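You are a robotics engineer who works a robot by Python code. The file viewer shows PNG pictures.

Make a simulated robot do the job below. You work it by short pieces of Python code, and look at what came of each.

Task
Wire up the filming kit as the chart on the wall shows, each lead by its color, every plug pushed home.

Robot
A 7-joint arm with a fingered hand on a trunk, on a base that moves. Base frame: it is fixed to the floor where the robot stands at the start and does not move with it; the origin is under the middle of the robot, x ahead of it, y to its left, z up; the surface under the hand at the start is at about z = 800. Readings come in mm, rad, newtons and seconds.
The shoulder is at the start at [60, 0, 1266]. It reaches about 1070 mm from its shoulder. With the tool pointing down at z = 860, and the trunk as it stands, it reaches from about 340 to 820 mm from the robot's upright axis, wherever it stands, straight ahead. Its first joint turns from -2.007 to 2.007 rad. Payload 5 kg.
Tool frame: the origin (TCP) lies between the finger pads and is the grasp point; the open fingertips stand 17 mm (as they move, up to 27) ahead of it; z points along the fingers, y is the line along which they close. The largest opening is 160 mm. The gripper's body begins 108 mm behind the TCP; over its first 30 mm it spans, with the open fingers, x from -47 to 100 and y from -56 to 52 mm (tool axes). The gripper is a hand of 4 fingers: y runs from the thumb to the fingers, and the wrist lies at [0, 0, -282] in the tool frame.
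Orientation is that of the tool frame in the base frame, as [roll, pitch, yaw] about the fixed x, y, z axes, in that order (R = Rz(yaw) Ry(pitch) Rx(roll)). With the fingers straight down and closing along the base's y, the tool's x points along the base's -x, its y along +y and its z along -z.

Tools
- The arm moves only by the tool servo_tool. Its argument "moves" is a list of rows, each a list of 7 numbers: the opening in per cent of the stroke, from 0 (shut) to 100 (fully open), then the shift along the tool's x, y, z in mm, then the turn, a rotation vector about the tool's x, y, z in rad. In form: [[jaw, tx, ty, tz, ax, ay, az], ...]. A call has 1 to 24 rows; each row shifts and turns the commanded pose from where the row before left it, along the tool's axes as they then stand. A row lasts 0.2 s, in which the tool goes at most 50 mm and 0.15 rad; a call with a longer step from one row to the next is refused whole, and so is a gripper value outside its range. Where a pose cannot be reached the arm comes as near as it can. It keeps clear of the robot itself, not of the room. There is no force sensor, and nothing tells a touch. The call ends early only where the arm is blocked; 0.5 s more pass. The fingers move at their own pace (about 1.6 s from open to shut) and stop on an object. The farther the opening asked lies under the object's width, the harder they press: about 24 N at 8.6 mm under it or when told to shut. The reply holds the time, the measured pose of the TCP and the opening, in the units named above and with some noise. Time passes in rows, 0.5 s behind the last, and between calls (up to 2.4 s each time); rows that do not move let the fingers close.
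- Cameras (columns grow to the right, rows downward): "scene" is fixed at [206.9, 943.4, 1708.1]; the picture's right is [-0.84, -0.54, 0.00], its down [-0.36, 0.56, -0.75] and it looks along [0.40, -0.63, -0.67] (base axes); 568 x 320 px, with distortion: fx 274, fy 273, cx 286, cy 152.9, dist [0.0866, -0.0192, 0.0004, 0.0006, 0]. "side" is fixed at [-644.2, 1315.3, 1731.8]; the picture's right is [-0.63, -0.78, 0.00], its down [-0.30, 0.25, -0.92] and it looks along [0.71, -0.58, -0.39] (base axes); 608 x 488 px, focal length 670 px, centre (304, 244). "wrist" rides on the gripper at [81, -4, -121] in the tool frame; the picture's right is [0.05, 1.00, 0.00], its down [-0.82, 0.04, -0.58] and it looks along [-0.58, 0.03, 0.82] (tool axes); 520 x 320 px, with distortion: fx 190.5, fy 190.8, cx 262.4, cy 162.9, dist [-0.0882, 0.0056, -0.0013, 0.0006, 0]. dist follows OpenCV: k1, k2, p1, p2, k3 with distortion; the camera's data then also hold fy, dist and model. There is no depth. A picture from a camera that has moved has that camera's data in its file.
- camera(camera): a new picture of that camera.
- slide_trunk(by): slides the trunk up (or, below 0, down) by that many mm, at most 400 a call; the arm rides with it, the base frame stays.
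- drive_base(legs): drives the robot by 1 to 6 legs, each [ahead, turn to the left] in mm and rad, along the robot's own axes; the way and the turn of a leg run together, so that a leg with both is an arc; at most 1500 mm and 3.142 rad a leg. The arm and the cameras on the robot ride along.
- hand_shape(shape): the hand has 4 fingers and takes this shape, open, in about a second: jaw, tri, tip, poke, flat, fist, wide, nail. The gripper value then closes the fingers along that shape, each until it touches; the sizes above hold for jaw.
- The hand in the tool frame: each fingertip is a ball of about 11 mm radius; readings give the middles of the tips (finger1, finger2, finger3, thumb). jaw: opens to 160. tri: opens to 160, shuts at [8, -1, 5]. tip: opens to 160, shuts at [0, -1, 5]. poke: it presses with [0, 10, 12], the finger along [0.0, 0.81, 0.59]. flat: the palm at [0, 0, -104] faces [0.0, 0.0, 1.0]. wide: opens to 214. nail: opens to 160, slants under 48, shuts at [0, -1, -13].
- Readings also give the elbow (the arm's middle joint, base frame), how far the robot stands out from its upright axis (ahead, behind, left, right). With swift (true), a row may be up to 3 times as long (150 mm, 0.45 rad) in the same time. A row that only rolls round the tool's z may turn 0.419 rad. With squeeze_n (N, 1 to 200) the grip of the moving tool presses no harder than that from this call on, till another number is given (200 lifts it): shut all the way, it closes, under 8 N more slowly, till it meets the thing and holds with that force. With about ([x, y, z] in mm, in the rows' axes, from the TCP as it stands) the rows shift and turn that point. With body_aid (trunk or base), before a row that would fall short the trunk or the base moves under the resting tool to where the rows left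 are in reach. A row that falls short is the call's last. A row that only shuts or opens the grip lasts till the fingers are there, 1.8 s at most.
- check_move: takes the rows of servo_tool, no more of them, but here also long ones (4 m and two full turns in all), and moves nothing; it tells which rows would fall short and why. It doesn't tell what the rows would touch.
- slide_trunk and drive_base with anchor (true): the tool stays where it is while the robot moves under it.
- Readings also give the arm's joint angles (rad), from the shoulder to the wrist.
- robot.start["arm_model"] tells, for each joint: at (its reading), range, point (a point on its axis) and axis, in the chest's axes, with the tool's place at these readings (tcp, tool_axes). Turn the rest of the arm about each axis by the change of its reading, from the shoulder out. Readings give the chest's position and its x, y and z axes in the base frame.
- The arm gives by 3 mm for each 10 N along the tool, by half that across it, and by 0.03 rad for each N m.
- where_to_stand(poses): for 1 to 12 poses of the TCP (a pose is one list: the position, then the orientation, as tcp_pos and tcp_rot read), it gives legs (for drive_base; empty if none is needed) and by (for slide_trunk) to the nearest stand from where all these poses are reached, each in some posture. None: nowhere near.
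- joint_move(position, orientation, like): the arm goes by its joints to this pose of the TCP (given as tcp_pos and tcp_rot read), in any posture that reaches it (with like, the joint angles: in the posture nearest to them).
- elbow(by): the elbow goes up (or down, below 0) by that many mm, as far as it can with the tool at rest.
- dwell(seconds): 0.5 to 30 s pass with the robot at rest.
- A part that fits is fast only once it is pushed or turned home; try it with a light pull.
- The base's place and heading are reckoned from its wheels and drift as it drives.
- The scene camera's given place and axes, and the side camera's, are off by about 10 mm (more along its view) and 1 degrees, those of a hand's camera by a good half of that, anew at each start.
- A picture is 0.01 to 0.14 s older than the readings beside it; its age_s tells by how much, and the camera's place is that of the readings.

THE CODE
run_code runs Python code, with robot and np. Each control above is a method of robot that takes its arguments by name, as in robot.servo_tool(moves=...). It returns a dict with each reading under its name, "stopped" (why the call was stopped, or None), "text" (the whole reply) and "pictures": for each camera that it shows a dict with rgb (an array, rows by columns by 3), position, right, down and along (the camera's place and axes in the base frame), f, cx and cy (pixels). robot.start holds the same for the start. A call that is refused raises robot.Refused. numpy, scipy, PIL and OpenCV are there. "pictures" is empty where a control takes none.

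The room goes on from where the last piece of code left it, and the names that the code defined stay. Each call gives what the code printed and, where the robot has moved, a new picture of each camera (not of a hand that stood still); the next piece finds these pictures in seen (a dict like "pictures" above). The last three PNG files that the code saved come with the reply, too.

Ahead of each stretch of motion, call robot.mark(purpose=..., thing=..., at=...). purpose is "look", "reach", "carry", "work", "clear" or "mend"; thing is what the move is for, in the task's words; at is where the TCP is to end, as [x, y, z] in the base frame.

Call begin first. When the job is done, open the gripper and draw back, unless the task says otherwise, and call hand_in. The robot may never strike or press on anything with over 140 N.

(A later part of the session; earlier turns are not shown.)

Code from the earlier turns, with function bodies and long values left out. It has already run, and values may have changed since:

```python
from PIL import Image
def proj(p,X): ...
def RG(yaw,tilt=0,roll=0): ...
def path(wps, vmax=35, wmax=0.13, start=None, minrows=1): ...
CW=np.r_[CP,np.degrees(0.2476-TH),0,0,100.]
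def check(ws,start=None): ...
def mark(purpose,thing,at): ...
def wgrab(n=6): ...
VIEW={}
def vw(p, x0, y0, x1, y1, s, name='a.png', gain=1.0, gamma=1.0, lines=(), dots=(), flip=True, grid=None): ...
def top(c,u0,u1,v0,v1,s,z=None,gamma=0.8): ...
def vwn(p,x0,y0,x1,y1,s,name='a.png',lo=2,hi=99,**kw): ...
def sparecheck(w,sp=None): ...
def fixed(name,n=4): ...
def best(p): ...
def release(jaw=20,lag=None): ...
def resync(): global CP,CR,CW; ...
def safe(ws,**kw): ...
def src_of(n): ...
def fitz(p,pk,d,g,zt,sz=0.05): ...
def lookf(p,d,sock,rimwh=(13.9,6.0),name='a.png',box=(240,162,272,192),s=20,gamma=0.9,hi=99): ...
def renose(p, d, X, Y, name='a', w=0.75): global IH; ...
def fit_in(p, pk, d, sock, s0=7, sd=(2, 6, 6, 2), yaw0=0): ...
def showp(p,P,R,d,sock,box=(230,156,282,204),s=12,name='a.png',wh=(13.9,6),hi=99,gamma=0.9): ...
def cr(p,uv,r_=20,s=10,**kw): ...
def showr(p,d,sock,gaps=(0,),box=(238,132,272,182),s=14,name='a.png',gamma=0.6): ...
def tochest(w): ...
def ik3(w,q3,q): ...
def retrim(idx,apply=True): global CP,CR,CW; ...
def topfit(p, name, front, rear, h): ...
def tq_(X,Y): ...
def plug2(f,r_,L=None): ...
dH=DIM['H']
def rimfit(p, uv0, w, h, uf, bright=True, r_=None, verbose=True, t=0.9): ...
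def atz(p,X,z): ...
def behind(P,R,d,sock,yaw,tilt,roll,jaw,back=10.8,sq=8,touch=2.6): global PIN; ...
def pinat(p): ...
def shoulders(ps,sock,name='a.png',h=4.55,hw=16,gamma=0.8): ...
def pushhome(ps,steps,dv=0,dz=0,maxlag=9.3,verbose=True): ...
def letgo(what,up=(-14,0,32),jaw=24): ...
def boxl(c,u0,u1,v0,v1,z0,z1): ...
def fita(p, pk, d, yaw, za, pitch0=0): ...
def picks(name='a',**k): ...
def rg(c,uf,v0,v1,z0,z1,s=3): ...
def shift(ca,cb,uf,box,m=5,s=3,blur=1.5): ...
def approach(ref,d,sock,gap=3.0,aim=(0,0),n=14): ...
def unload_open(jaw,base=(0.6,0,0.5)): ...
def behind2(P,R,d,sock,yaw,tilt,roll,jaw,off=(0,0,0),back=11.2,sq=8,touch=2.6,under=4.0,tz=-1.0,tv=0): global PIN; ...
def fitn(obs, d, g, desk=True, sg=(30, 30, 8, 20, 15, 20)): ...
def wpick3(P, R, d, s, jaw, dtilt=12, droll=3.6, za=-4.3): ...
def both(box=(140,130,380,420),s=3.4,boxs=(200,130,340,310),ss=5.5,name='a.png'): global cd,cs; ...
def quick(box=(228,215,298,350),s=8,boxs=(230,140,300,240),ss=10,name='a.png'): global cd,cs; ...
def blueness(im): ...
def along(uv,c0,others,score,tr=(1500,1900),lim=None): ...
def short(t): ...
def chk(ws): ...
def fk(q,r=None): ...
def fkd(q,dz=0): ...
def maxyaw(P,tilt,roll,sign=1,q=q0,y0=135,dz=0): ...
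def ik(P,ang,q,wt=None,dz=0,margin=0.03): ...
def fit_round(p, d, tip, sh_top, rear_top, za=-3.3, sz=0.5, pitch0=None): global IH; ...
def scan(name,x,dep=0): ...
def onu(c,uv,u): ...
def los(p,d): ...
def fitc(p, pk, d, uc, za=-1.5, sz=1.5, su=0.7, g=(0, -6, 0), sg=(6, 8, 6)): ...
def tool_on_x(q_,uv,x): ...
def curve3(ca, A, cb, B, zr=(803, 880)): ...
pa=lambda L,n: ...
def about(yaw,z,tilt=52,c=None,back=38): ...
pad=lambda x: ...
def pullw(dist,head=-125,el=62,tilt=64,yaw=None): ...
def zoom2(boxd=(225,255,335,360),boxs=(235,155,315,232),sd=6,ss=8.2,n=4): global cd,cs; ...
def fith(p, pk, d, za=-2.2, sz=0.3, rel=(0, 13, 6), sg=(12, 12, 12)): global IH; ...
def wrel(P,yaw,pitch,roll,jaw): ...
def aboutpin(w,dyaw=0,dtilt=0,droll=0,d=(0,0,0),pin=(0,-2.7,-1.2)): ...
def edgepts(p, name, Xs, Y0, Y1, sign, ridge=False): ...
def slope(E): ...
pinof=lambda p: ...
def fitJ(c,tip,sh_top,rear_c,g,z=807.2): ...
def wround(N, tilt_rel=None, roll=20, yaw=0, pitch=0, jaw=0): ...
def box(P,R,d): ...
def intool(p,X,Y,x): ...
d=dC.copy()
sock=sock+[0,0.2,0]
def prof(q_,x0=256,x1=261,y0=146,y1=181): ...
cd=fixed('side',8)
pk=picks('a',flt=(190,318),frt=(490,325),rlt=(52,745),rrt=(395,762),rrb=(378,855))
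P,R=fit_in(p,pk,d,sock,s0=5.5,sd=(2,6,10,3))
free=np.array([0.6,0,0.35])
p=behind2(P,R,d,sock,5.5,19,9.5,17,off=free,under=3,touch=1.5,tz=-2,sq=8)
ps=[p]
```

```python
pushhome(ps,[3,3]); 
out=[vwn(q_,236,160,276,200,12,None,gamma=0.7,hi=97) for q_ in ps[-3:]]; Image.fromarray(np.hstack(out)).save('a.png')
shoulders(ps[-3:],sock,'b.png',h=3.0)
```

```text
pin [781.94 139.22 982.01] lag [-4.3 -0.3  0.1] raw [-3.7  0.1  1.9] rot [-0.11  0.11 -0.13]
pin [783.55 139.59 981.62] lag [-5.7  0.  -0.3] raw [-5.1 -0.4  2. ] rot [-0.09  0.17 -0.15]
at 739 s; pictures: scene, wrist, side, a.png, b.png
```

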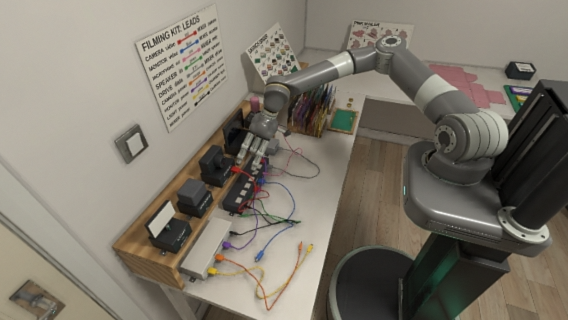

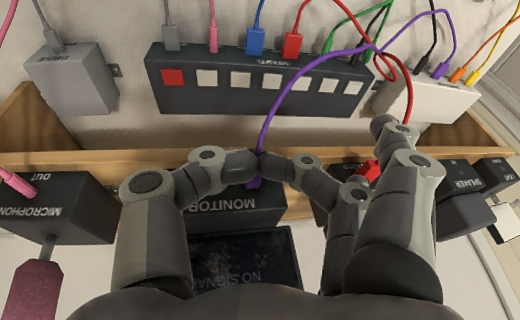

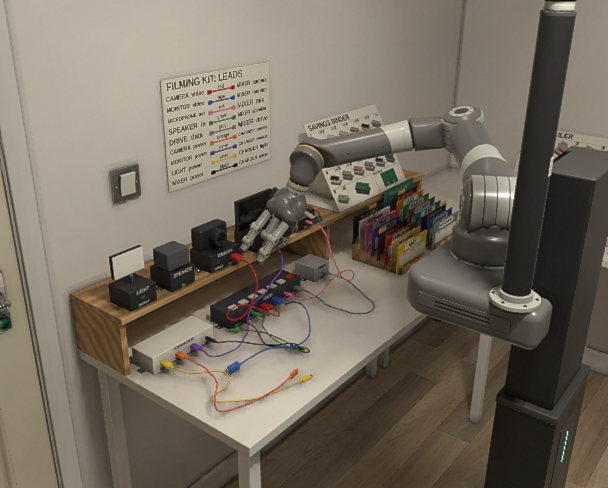

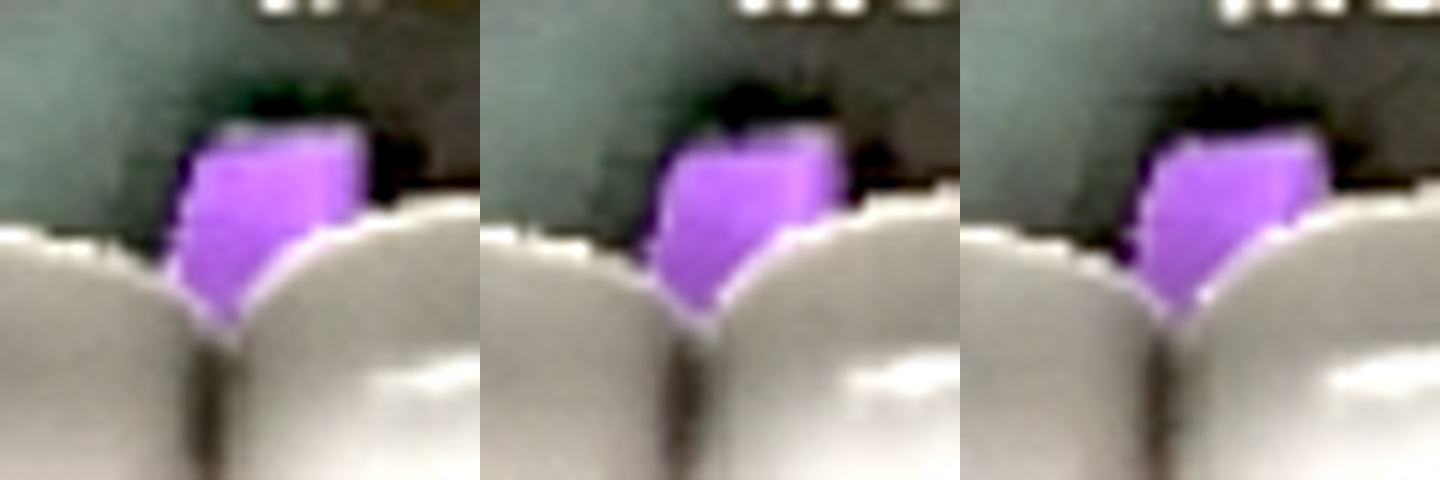

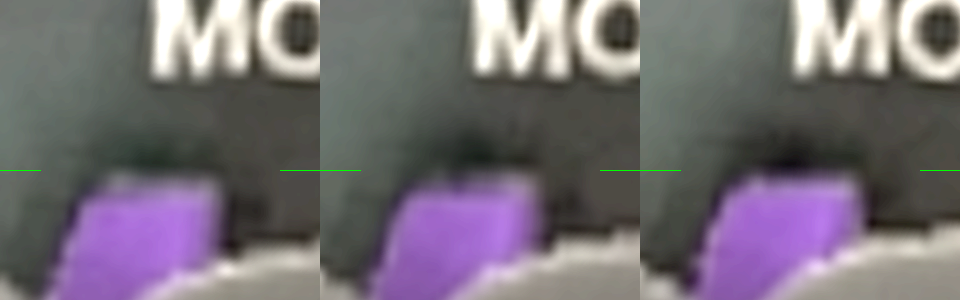

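```python
pushhome(ps,[2.2,1.6],dz=0.5); 
out=[vwn(q_,236,160,276,200,12,None,gamma=0.7,hi=97) for q_ in ps[-3:]]; Image.fromarray(np.hstack(out)).save('a.png')
shoulders(ps[-4:],sock,'b.png',h=3.0); print(ps[-1]['tips'])
```

```text
pin [786.58 139.19 982.28] lag [-4.8 -0.4 -0.1] raw [-4.2 -0.8  0.7] rot [-0.1   0.09 -0.1 ]
pin [786.67 139.2  982.26] lag [-6.4 -0.4 -0.2] raw [-5.8 -0.7  0.7] rot [-0.09  0.16 -0.11]
[[ 29.8  95.4   3.9]
 [ -0.9   7.7 -11.3]
 [-29.9  93.6   5. ]
 [  0.7 -13.  -13.2]]
at 740 s; pictures: scene, wrist, side, a.png, b.png
```

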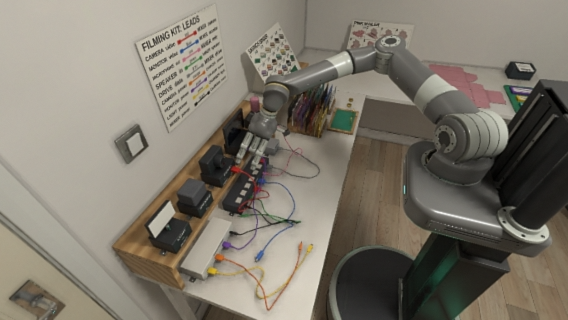

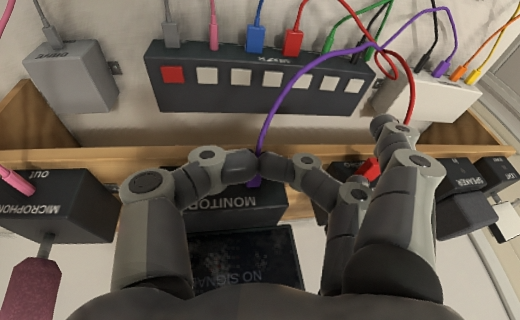

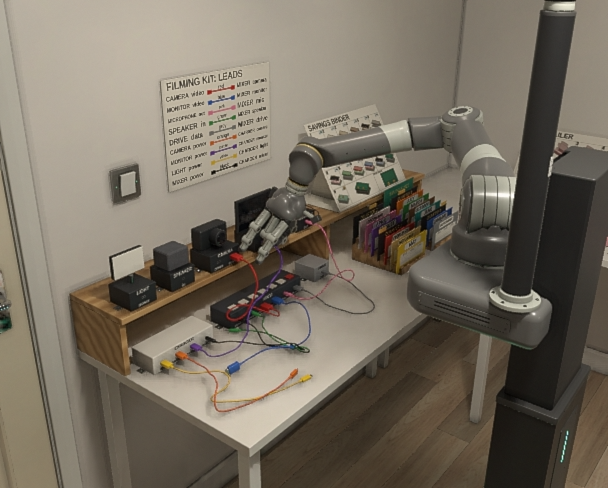

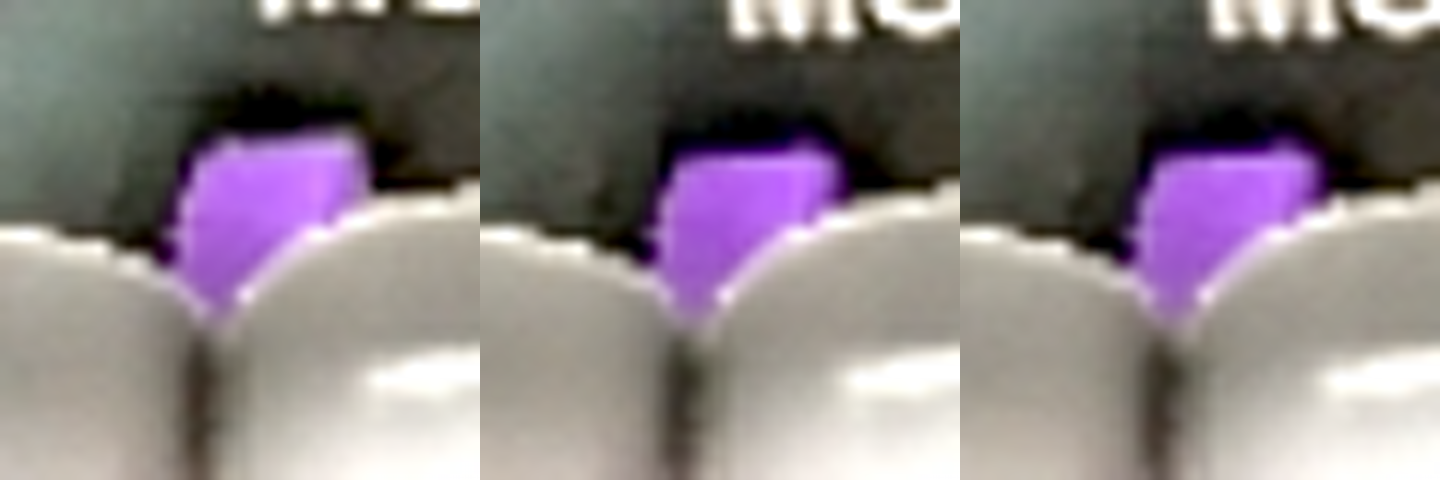

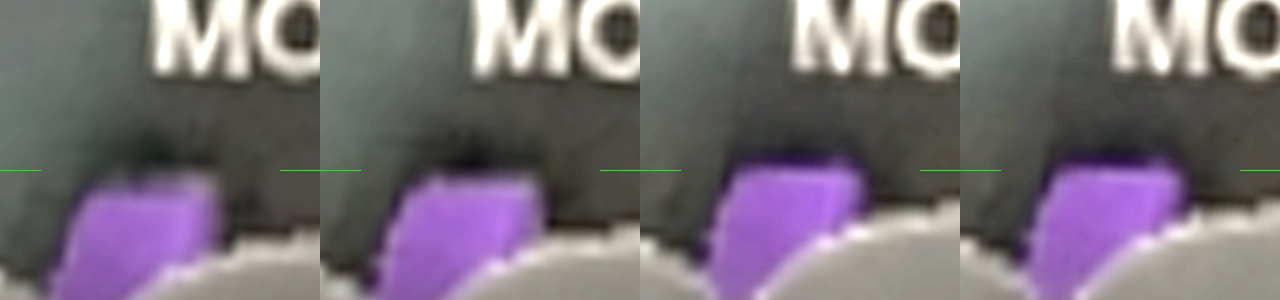

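```python
wup=letgo('purple plug',up=(-25,0,30),jaw=20)
w3=np.array([690,200,1000,5,14,7,20/1.6]); w4=np.array([640,290,900,0,6,6,20/1.6])
ws=path([wup,w3,w4]); print(short(check(ws)),len(ws))
ws1=path([wup]); 
mark('reach','green lead',w4); r=safe(ws)
p=wgrab(24); c1=best(p); ref=p
_=vw(p,0,0,520,320,3,'a.png')
quick((200,220,340,390),5,(225,140,330,250),7,'b.png')
```

```text
ok 10
t 743.5 cmd [640.  290.  900.    0.    6.    6.   12.5] err [ 0.7 -1.6  0.2] [-0.21 -0.1  -0.05] w 19.9 q [ 0.87  1.39  1.24  2.04 -1.97  1.25 -0.72] tips [0.2, 21.3, -12.0] [-0.4, -22.9, -13.4]
at 744 s; pictures: scene, wrist, side, a.png, b.png
```

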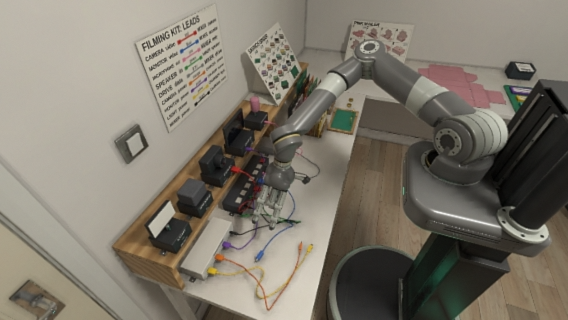

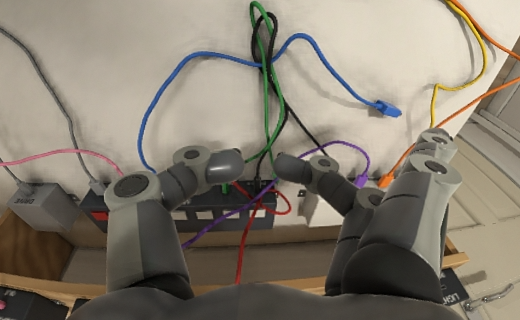

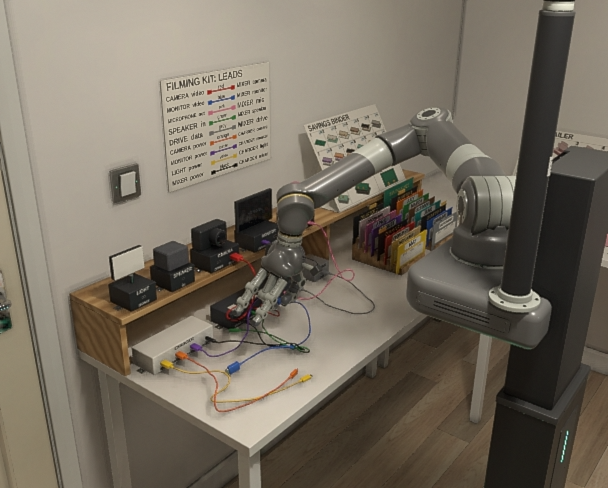

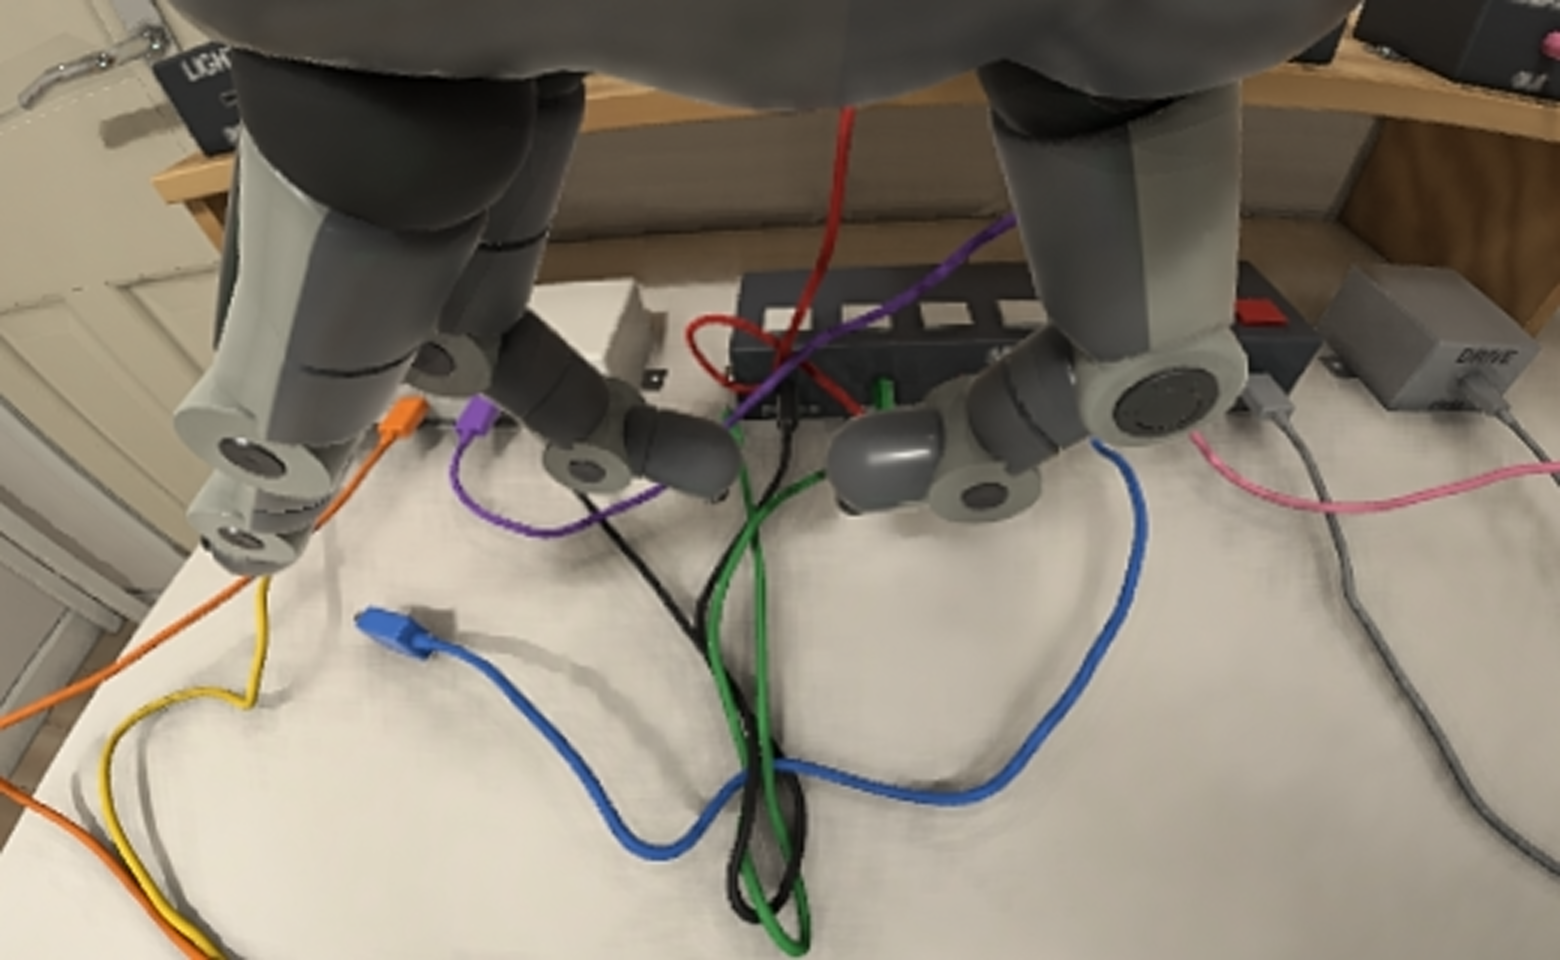

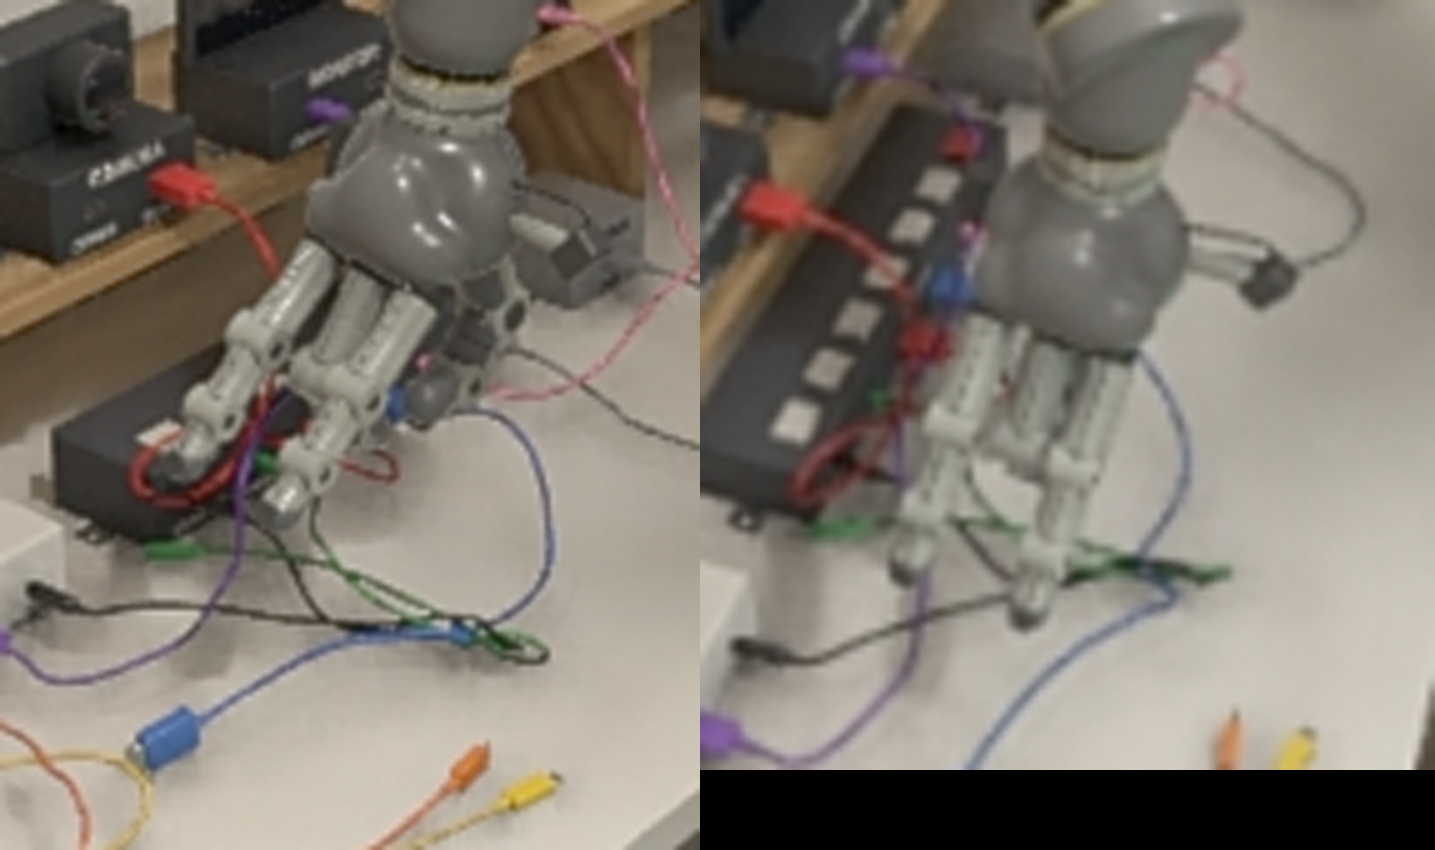

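```python
_=vwn(p,366,92,408,124,24,'a.png',gamma=0.8)
cd=fixed('side',16); cs=fixed('scene',16)
_=vwn(cd,218,354,252,382,28,'b.png',flip=False,gamma=0.8); _=vwn(cs,246,240,276,268,28,'c.png',flip=False,gamma=0.8)
```

```text
at 744 s; pictures: a.png, b.png, c.png
```

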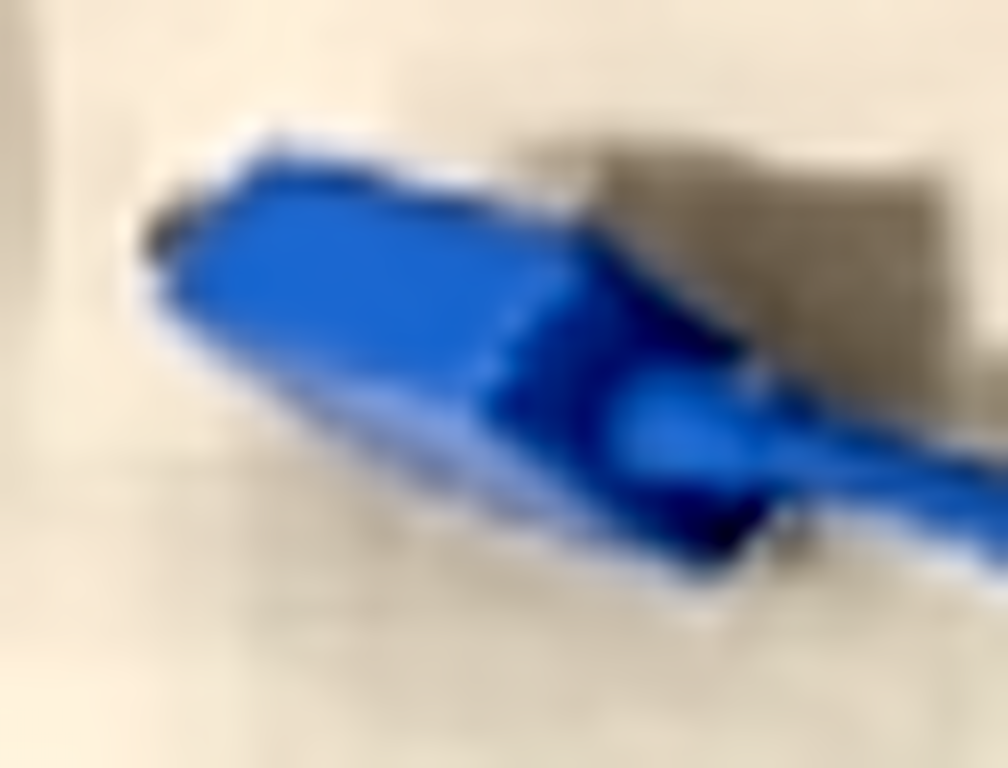

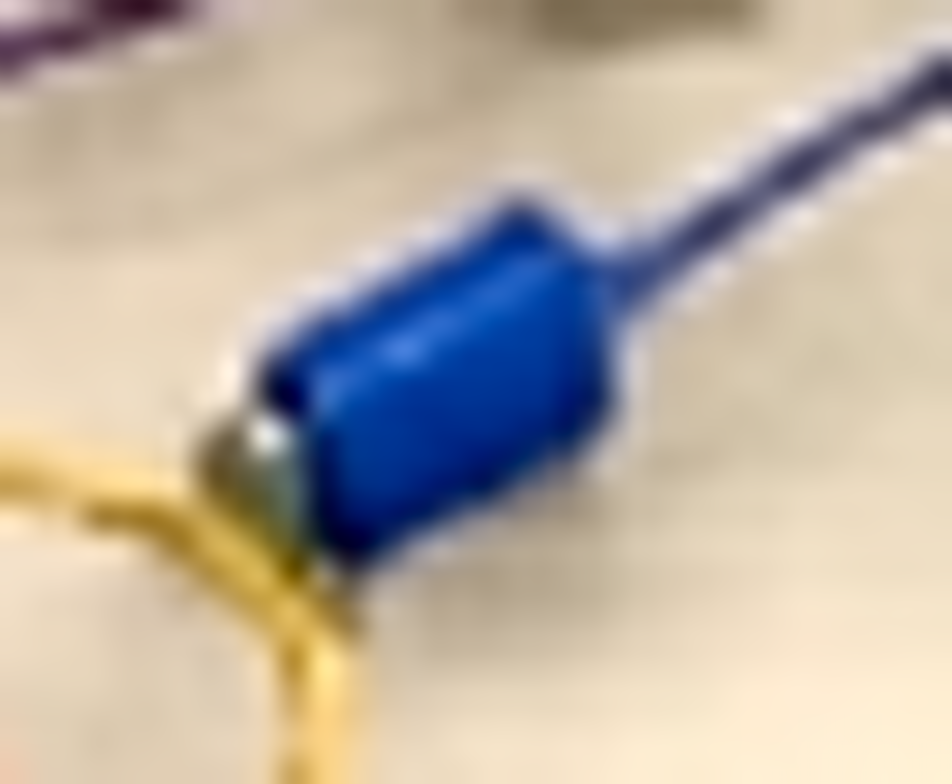

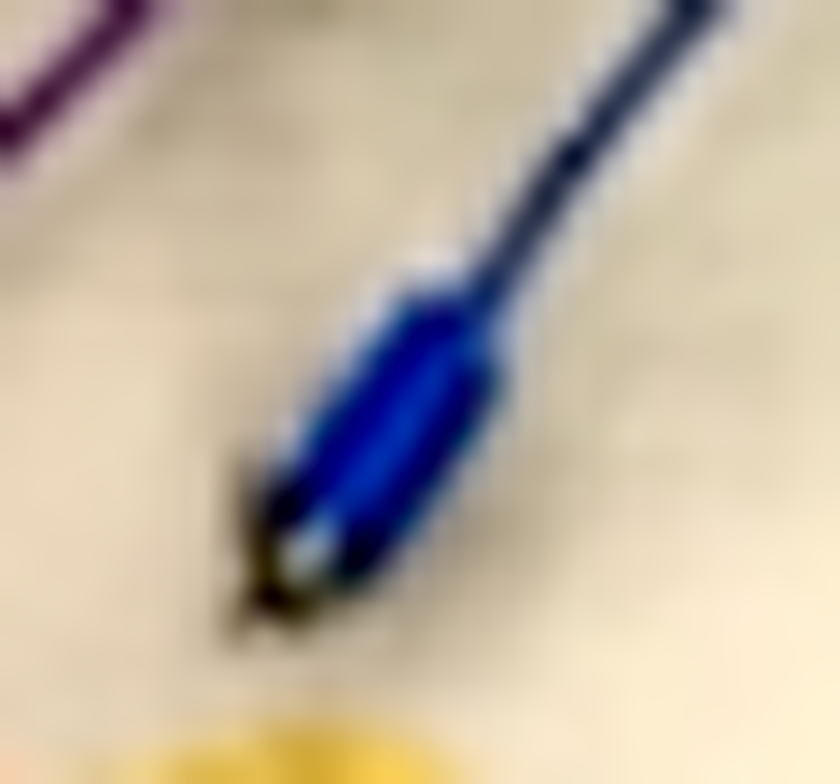

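```python
d=dH.copy()
pk=picks('a',flt=(268,148),flb=(152,295),rlt=(600,215),rlb=(468,402),rrb=(712,582)); pks=picks('b',rlt=(520,192),flt=(252,375),rrb=(622,412),frb=(358,582))
P,R=fitn([(c1,pk,0.4),(cd,pks,0.7)],d,np.array([640,478,812,65,-10,100.]))
a=vwn(p,366,92,408,124,16,None,gamma=0.8,lines=[(proj(c1,l),(0,255,0)) for l in box(P,R,d)])
b=vwn(cd,218,354,252,386,16,None,flip=False,gamma=0.8,lines=[(proj(cd,l),(0,255,0)) for l in box(P,R,d)])
e=vwn(cs,246,240,276,272,16,None,flip=False,gamma=0.8,lines=[(proj(cs,l),(0,255,0)) for l in box(P,R,d)])
Image.fromarray(np.hstack([a,b,e])).save('a.png')
Image.fromarray(np.array(top(c1,480,780,280,640,3.5))).save('b.png')
```

```text
shoulder [638.4 474.2 811.6] ang [76.  -9.5 91.2] rear [631.5 446.4 816.4] cost 15.9
at 744 s; pictures: a.png, b.png
```

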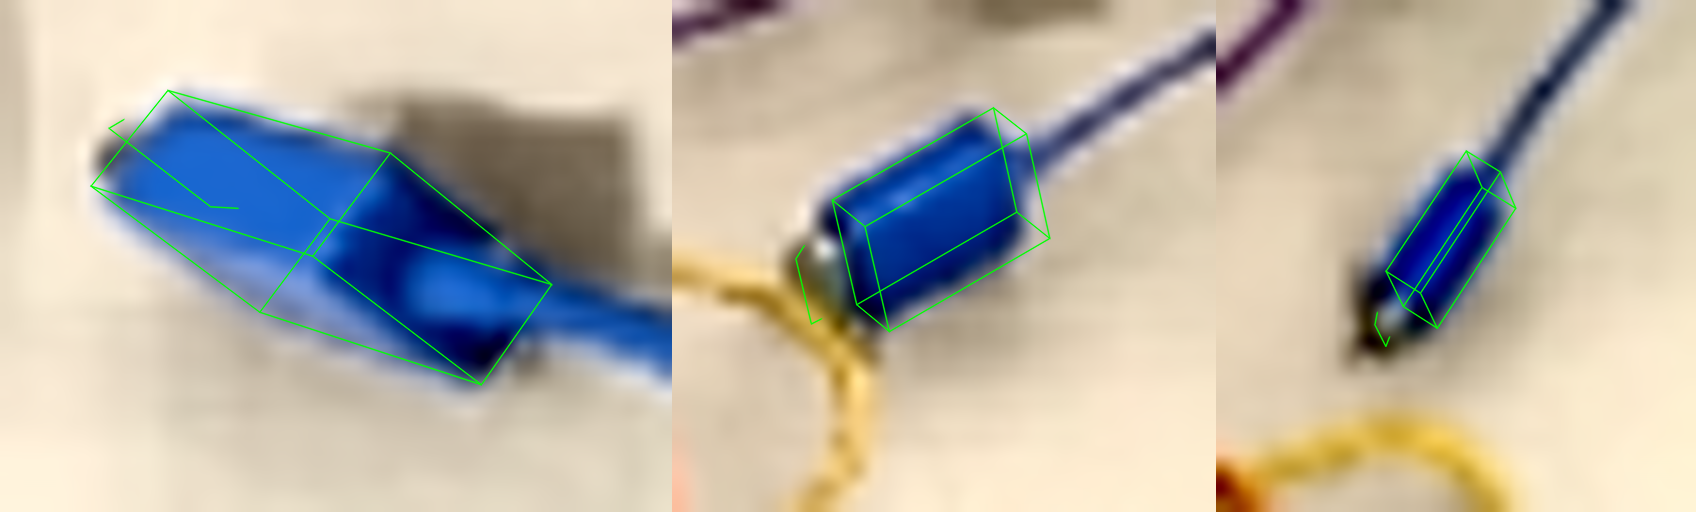

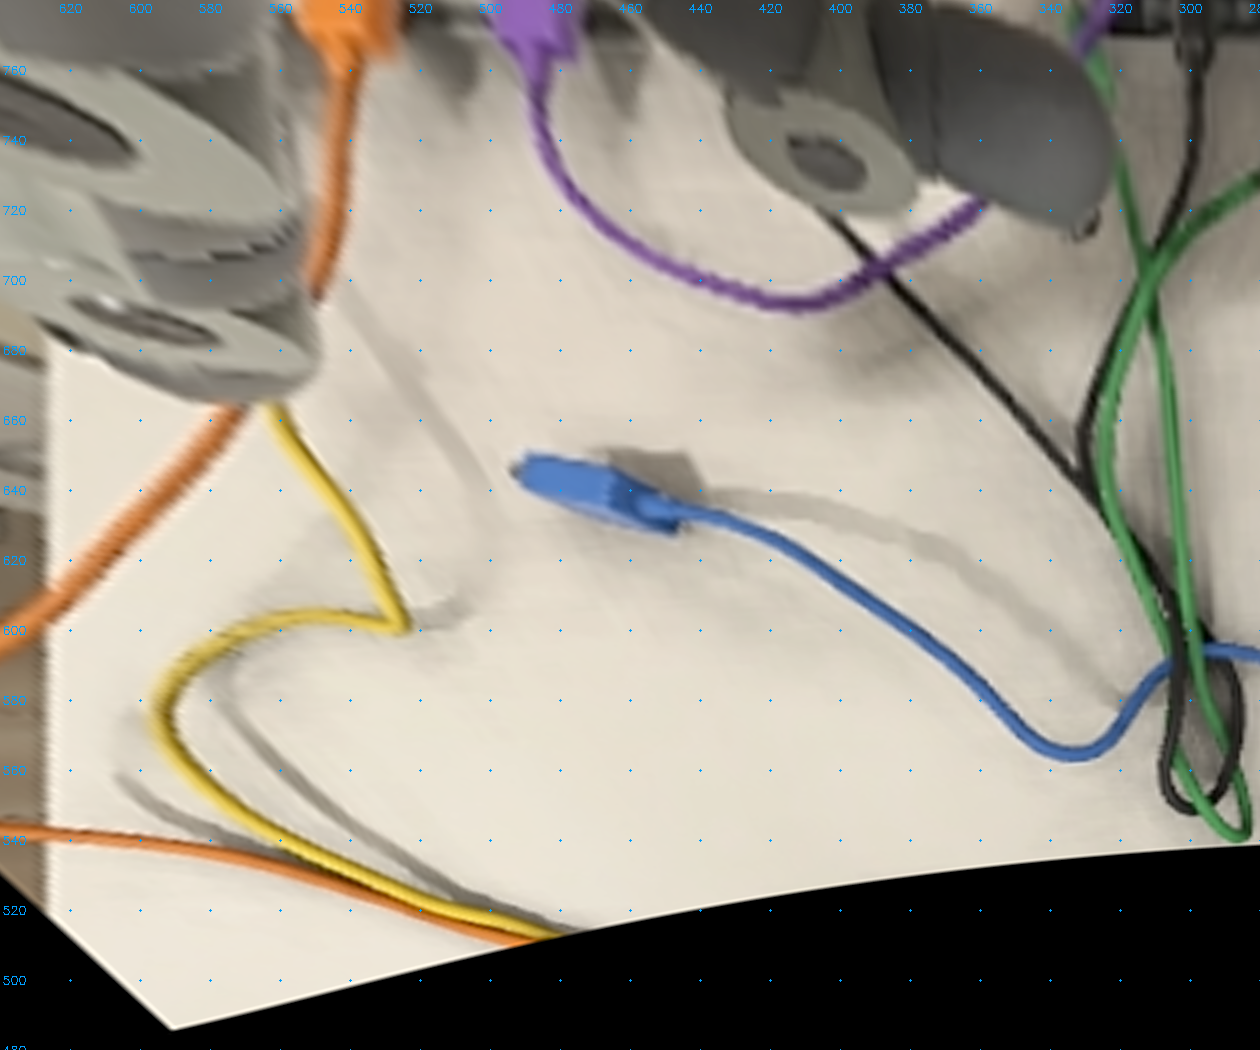

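```python
Pb,Rb=P.copy(),R.copy()
ax=np.array([np.cos(np.radians(76)),np.sin(np.radians(76)),0]); lf=np.array([-ax[1],ax[0],0])
mid=P-R[:,0]*16
w4=np.r_[mid[:2]+lf[:2]*8-ax[:2]*6,852,76,14,4,11/1.6]; w3=np.array([632,385,895,45,10,5,16/1.6])
ws=path([w3,w4]); print(short(check(ws)),len(ws))
mark('reach','blue plug',w4); r=safe(ws)
p=wgrab(16); c2=best(p)
_=vwn(p,225,100,285,175,14,'a.png',gamma=0.8); _=vw(p,100,0,440,220,4,'b.png',gamma=0.8)
```

```text
ok 12
t 746.4 cmd [625.4 455.  852.   76.   14.    4.    6.9] err [ 0.8  0.5 -0.3] [0.02 0.03 0.04] w 11.6 q [ 0.54  1.5   1.16  1.85 -1.82  1.07 -1.9 ] tips [-0.2, 15.6, -11.4] [0.4, -19.4, -13.4]
at 746 s; pictures: scene, wrist, side, a.png, b.png
```

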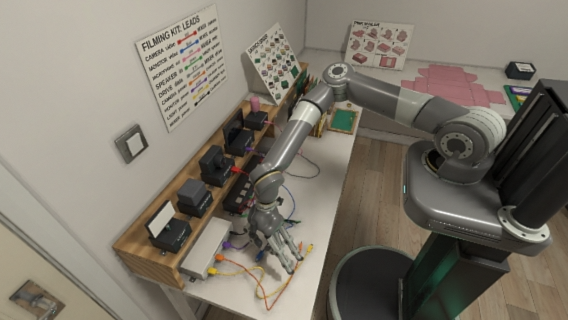

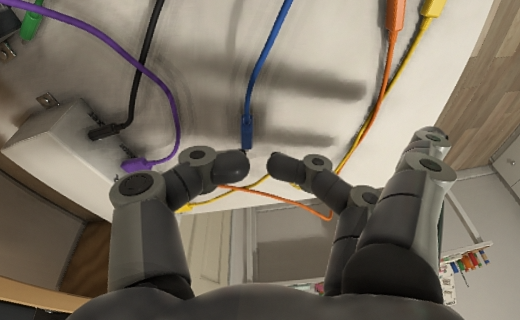

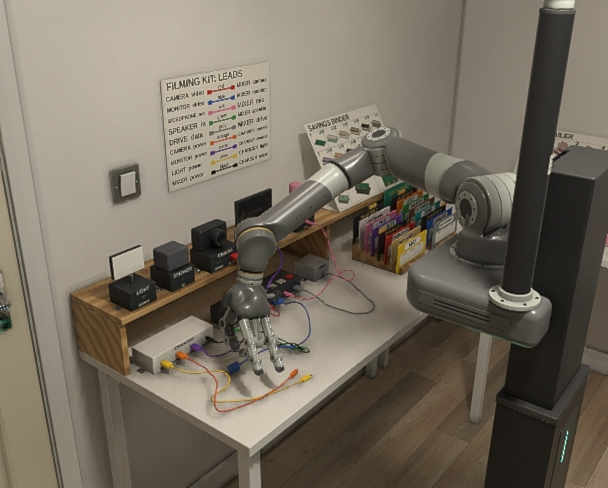

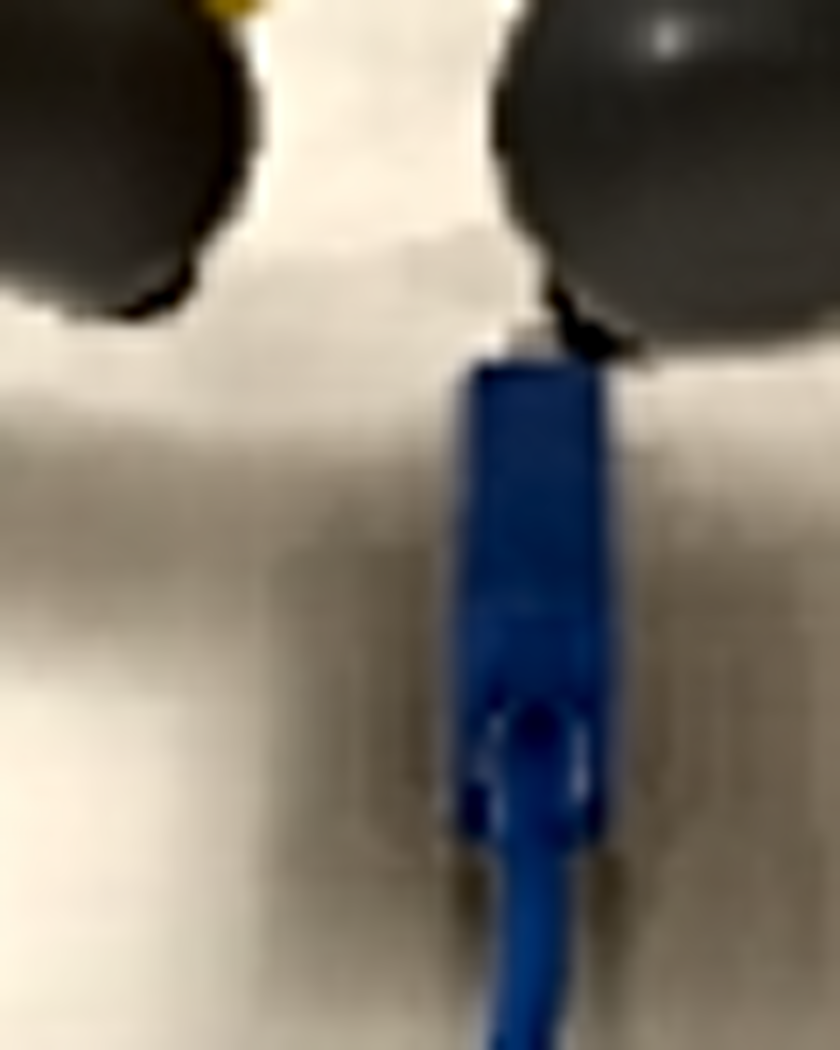

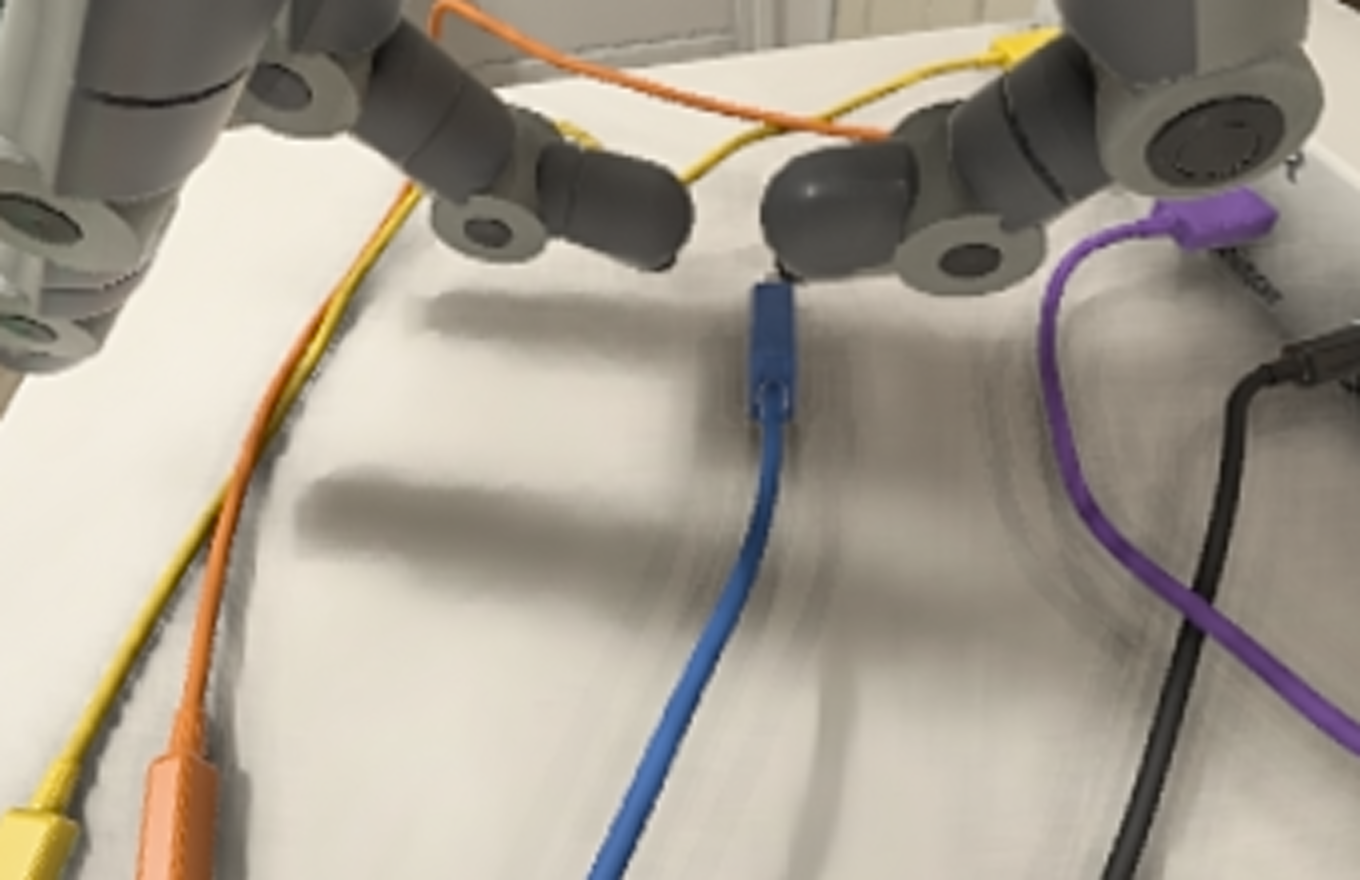

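```python
ref=p
pk2=picks('a',flb=(468,362),flt=(603,362),rlb=(452,602),rlt=(620,602),rrb=(458,843),rrt=(608,845))
P,R=fitn([(c2,pk2,0.3),(c1,pk,0.7)],d,np.array([638,474,812,76,-10,91.]))
_=vwn(p,225,100,285,175,10,'a.png',gamma=0.8,lines=[(proj(c2,l),(0,255,0)) for l in box(P,R,d)])
print('nail tips', intool.__name__); VIEW['a']=(225,100,14,840,1050,True)
print(intool(p,550,270,0),intool(p,600,355,6),intool(p,192,280,0),intool(p,140,318,6))
mid=P-R[:,0]*16; print(mid, mid+R[:,1]*10)
```

```text
shoulder [641.2 472.7 811.5] ang [ 75.9 -13.2  90. ] rear [634.3 445.2 818.1] cost 55.5
nail tips intool
[  0.  -11.7   0.4] [  6.  -14.6  -0.2] [0.  9.2 3.6] [ 6.  11.5 -1.4]
[637.384 457.583 815.129] [637.936 459.791 824.866]
at 746 s; pictures: a.png
```

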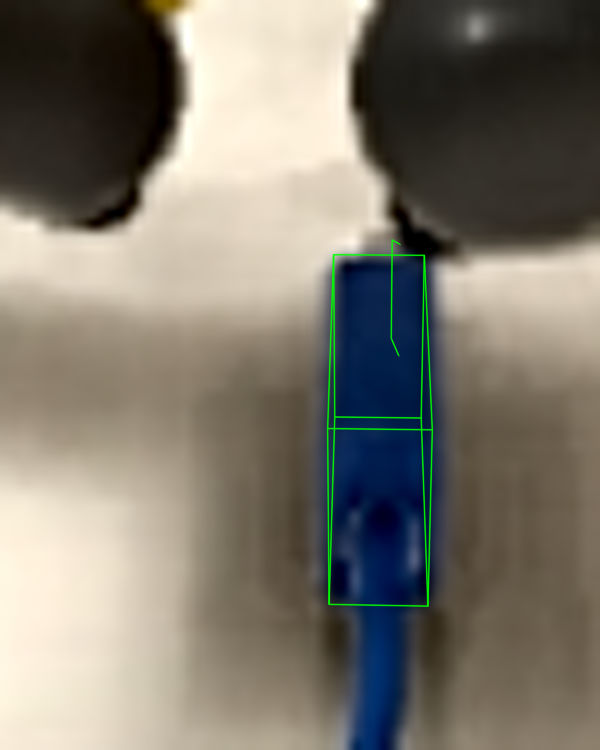

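```python
P,R=fitn([(c2,pk2,0.3)],d,np.array([641,473,812,76,-11,90.]),sg=(30,30,8,20,4,20))
mid=P-R[:,0]*17; TN=np.array([0,-11.5,0.]); H=RG(76,14,4); off=p['TP']-p['CP']; print(mid,off)
def wT(y,z,jaw=11): return np.r_[np.r_[mid[:2]+lf[:2]*y,z]-H@TN-off*[1,1,0],76,14,4,jaw/1.6]
W=[wT(-8,830),wT(-7.5,817)]; ws=path(W,vmax=14)
ws2=[wT(-4,816.5),wT(1,816.4),wT(8,815.8),wT(14.5,814.3),wT(19,812.6)]
print(short(check(ws+ws2)))
mark('work','blue plug',ws2[-1]); r=safe(ws+ws2)
p=wgrab(12); c2=best(p)
_=vwn(p,225,110,295,185,14,'a.png',gamma=0.8); _=vw(p,100,0,440,220,4,'b.png',gamma=0.8)
```

```text
shoulder [641.3 471.6 812.3] ang [ 75.7 -14.1  89.9] rear [634.3 444.3 819.3] cost 9.1
[637.21  455.652 816.388] [ 0.381  0.26  -0.15 ]
ok
t 748.6 cmd [607.3 462.8 813.4  76.   14.    4.    6.9] err [ 1.6 -1.   1.5] [-0.09  0.06  0.04] w 11.9 q [ 0.52  1.54  1.12  1.87 -1.88  1.03 -1.82] tips [-0.2, 15.6, -11.4] [0.4, -19.4, -13.4]
at 749 s; pictures: scene, wrist, side, a.png, b.png
```

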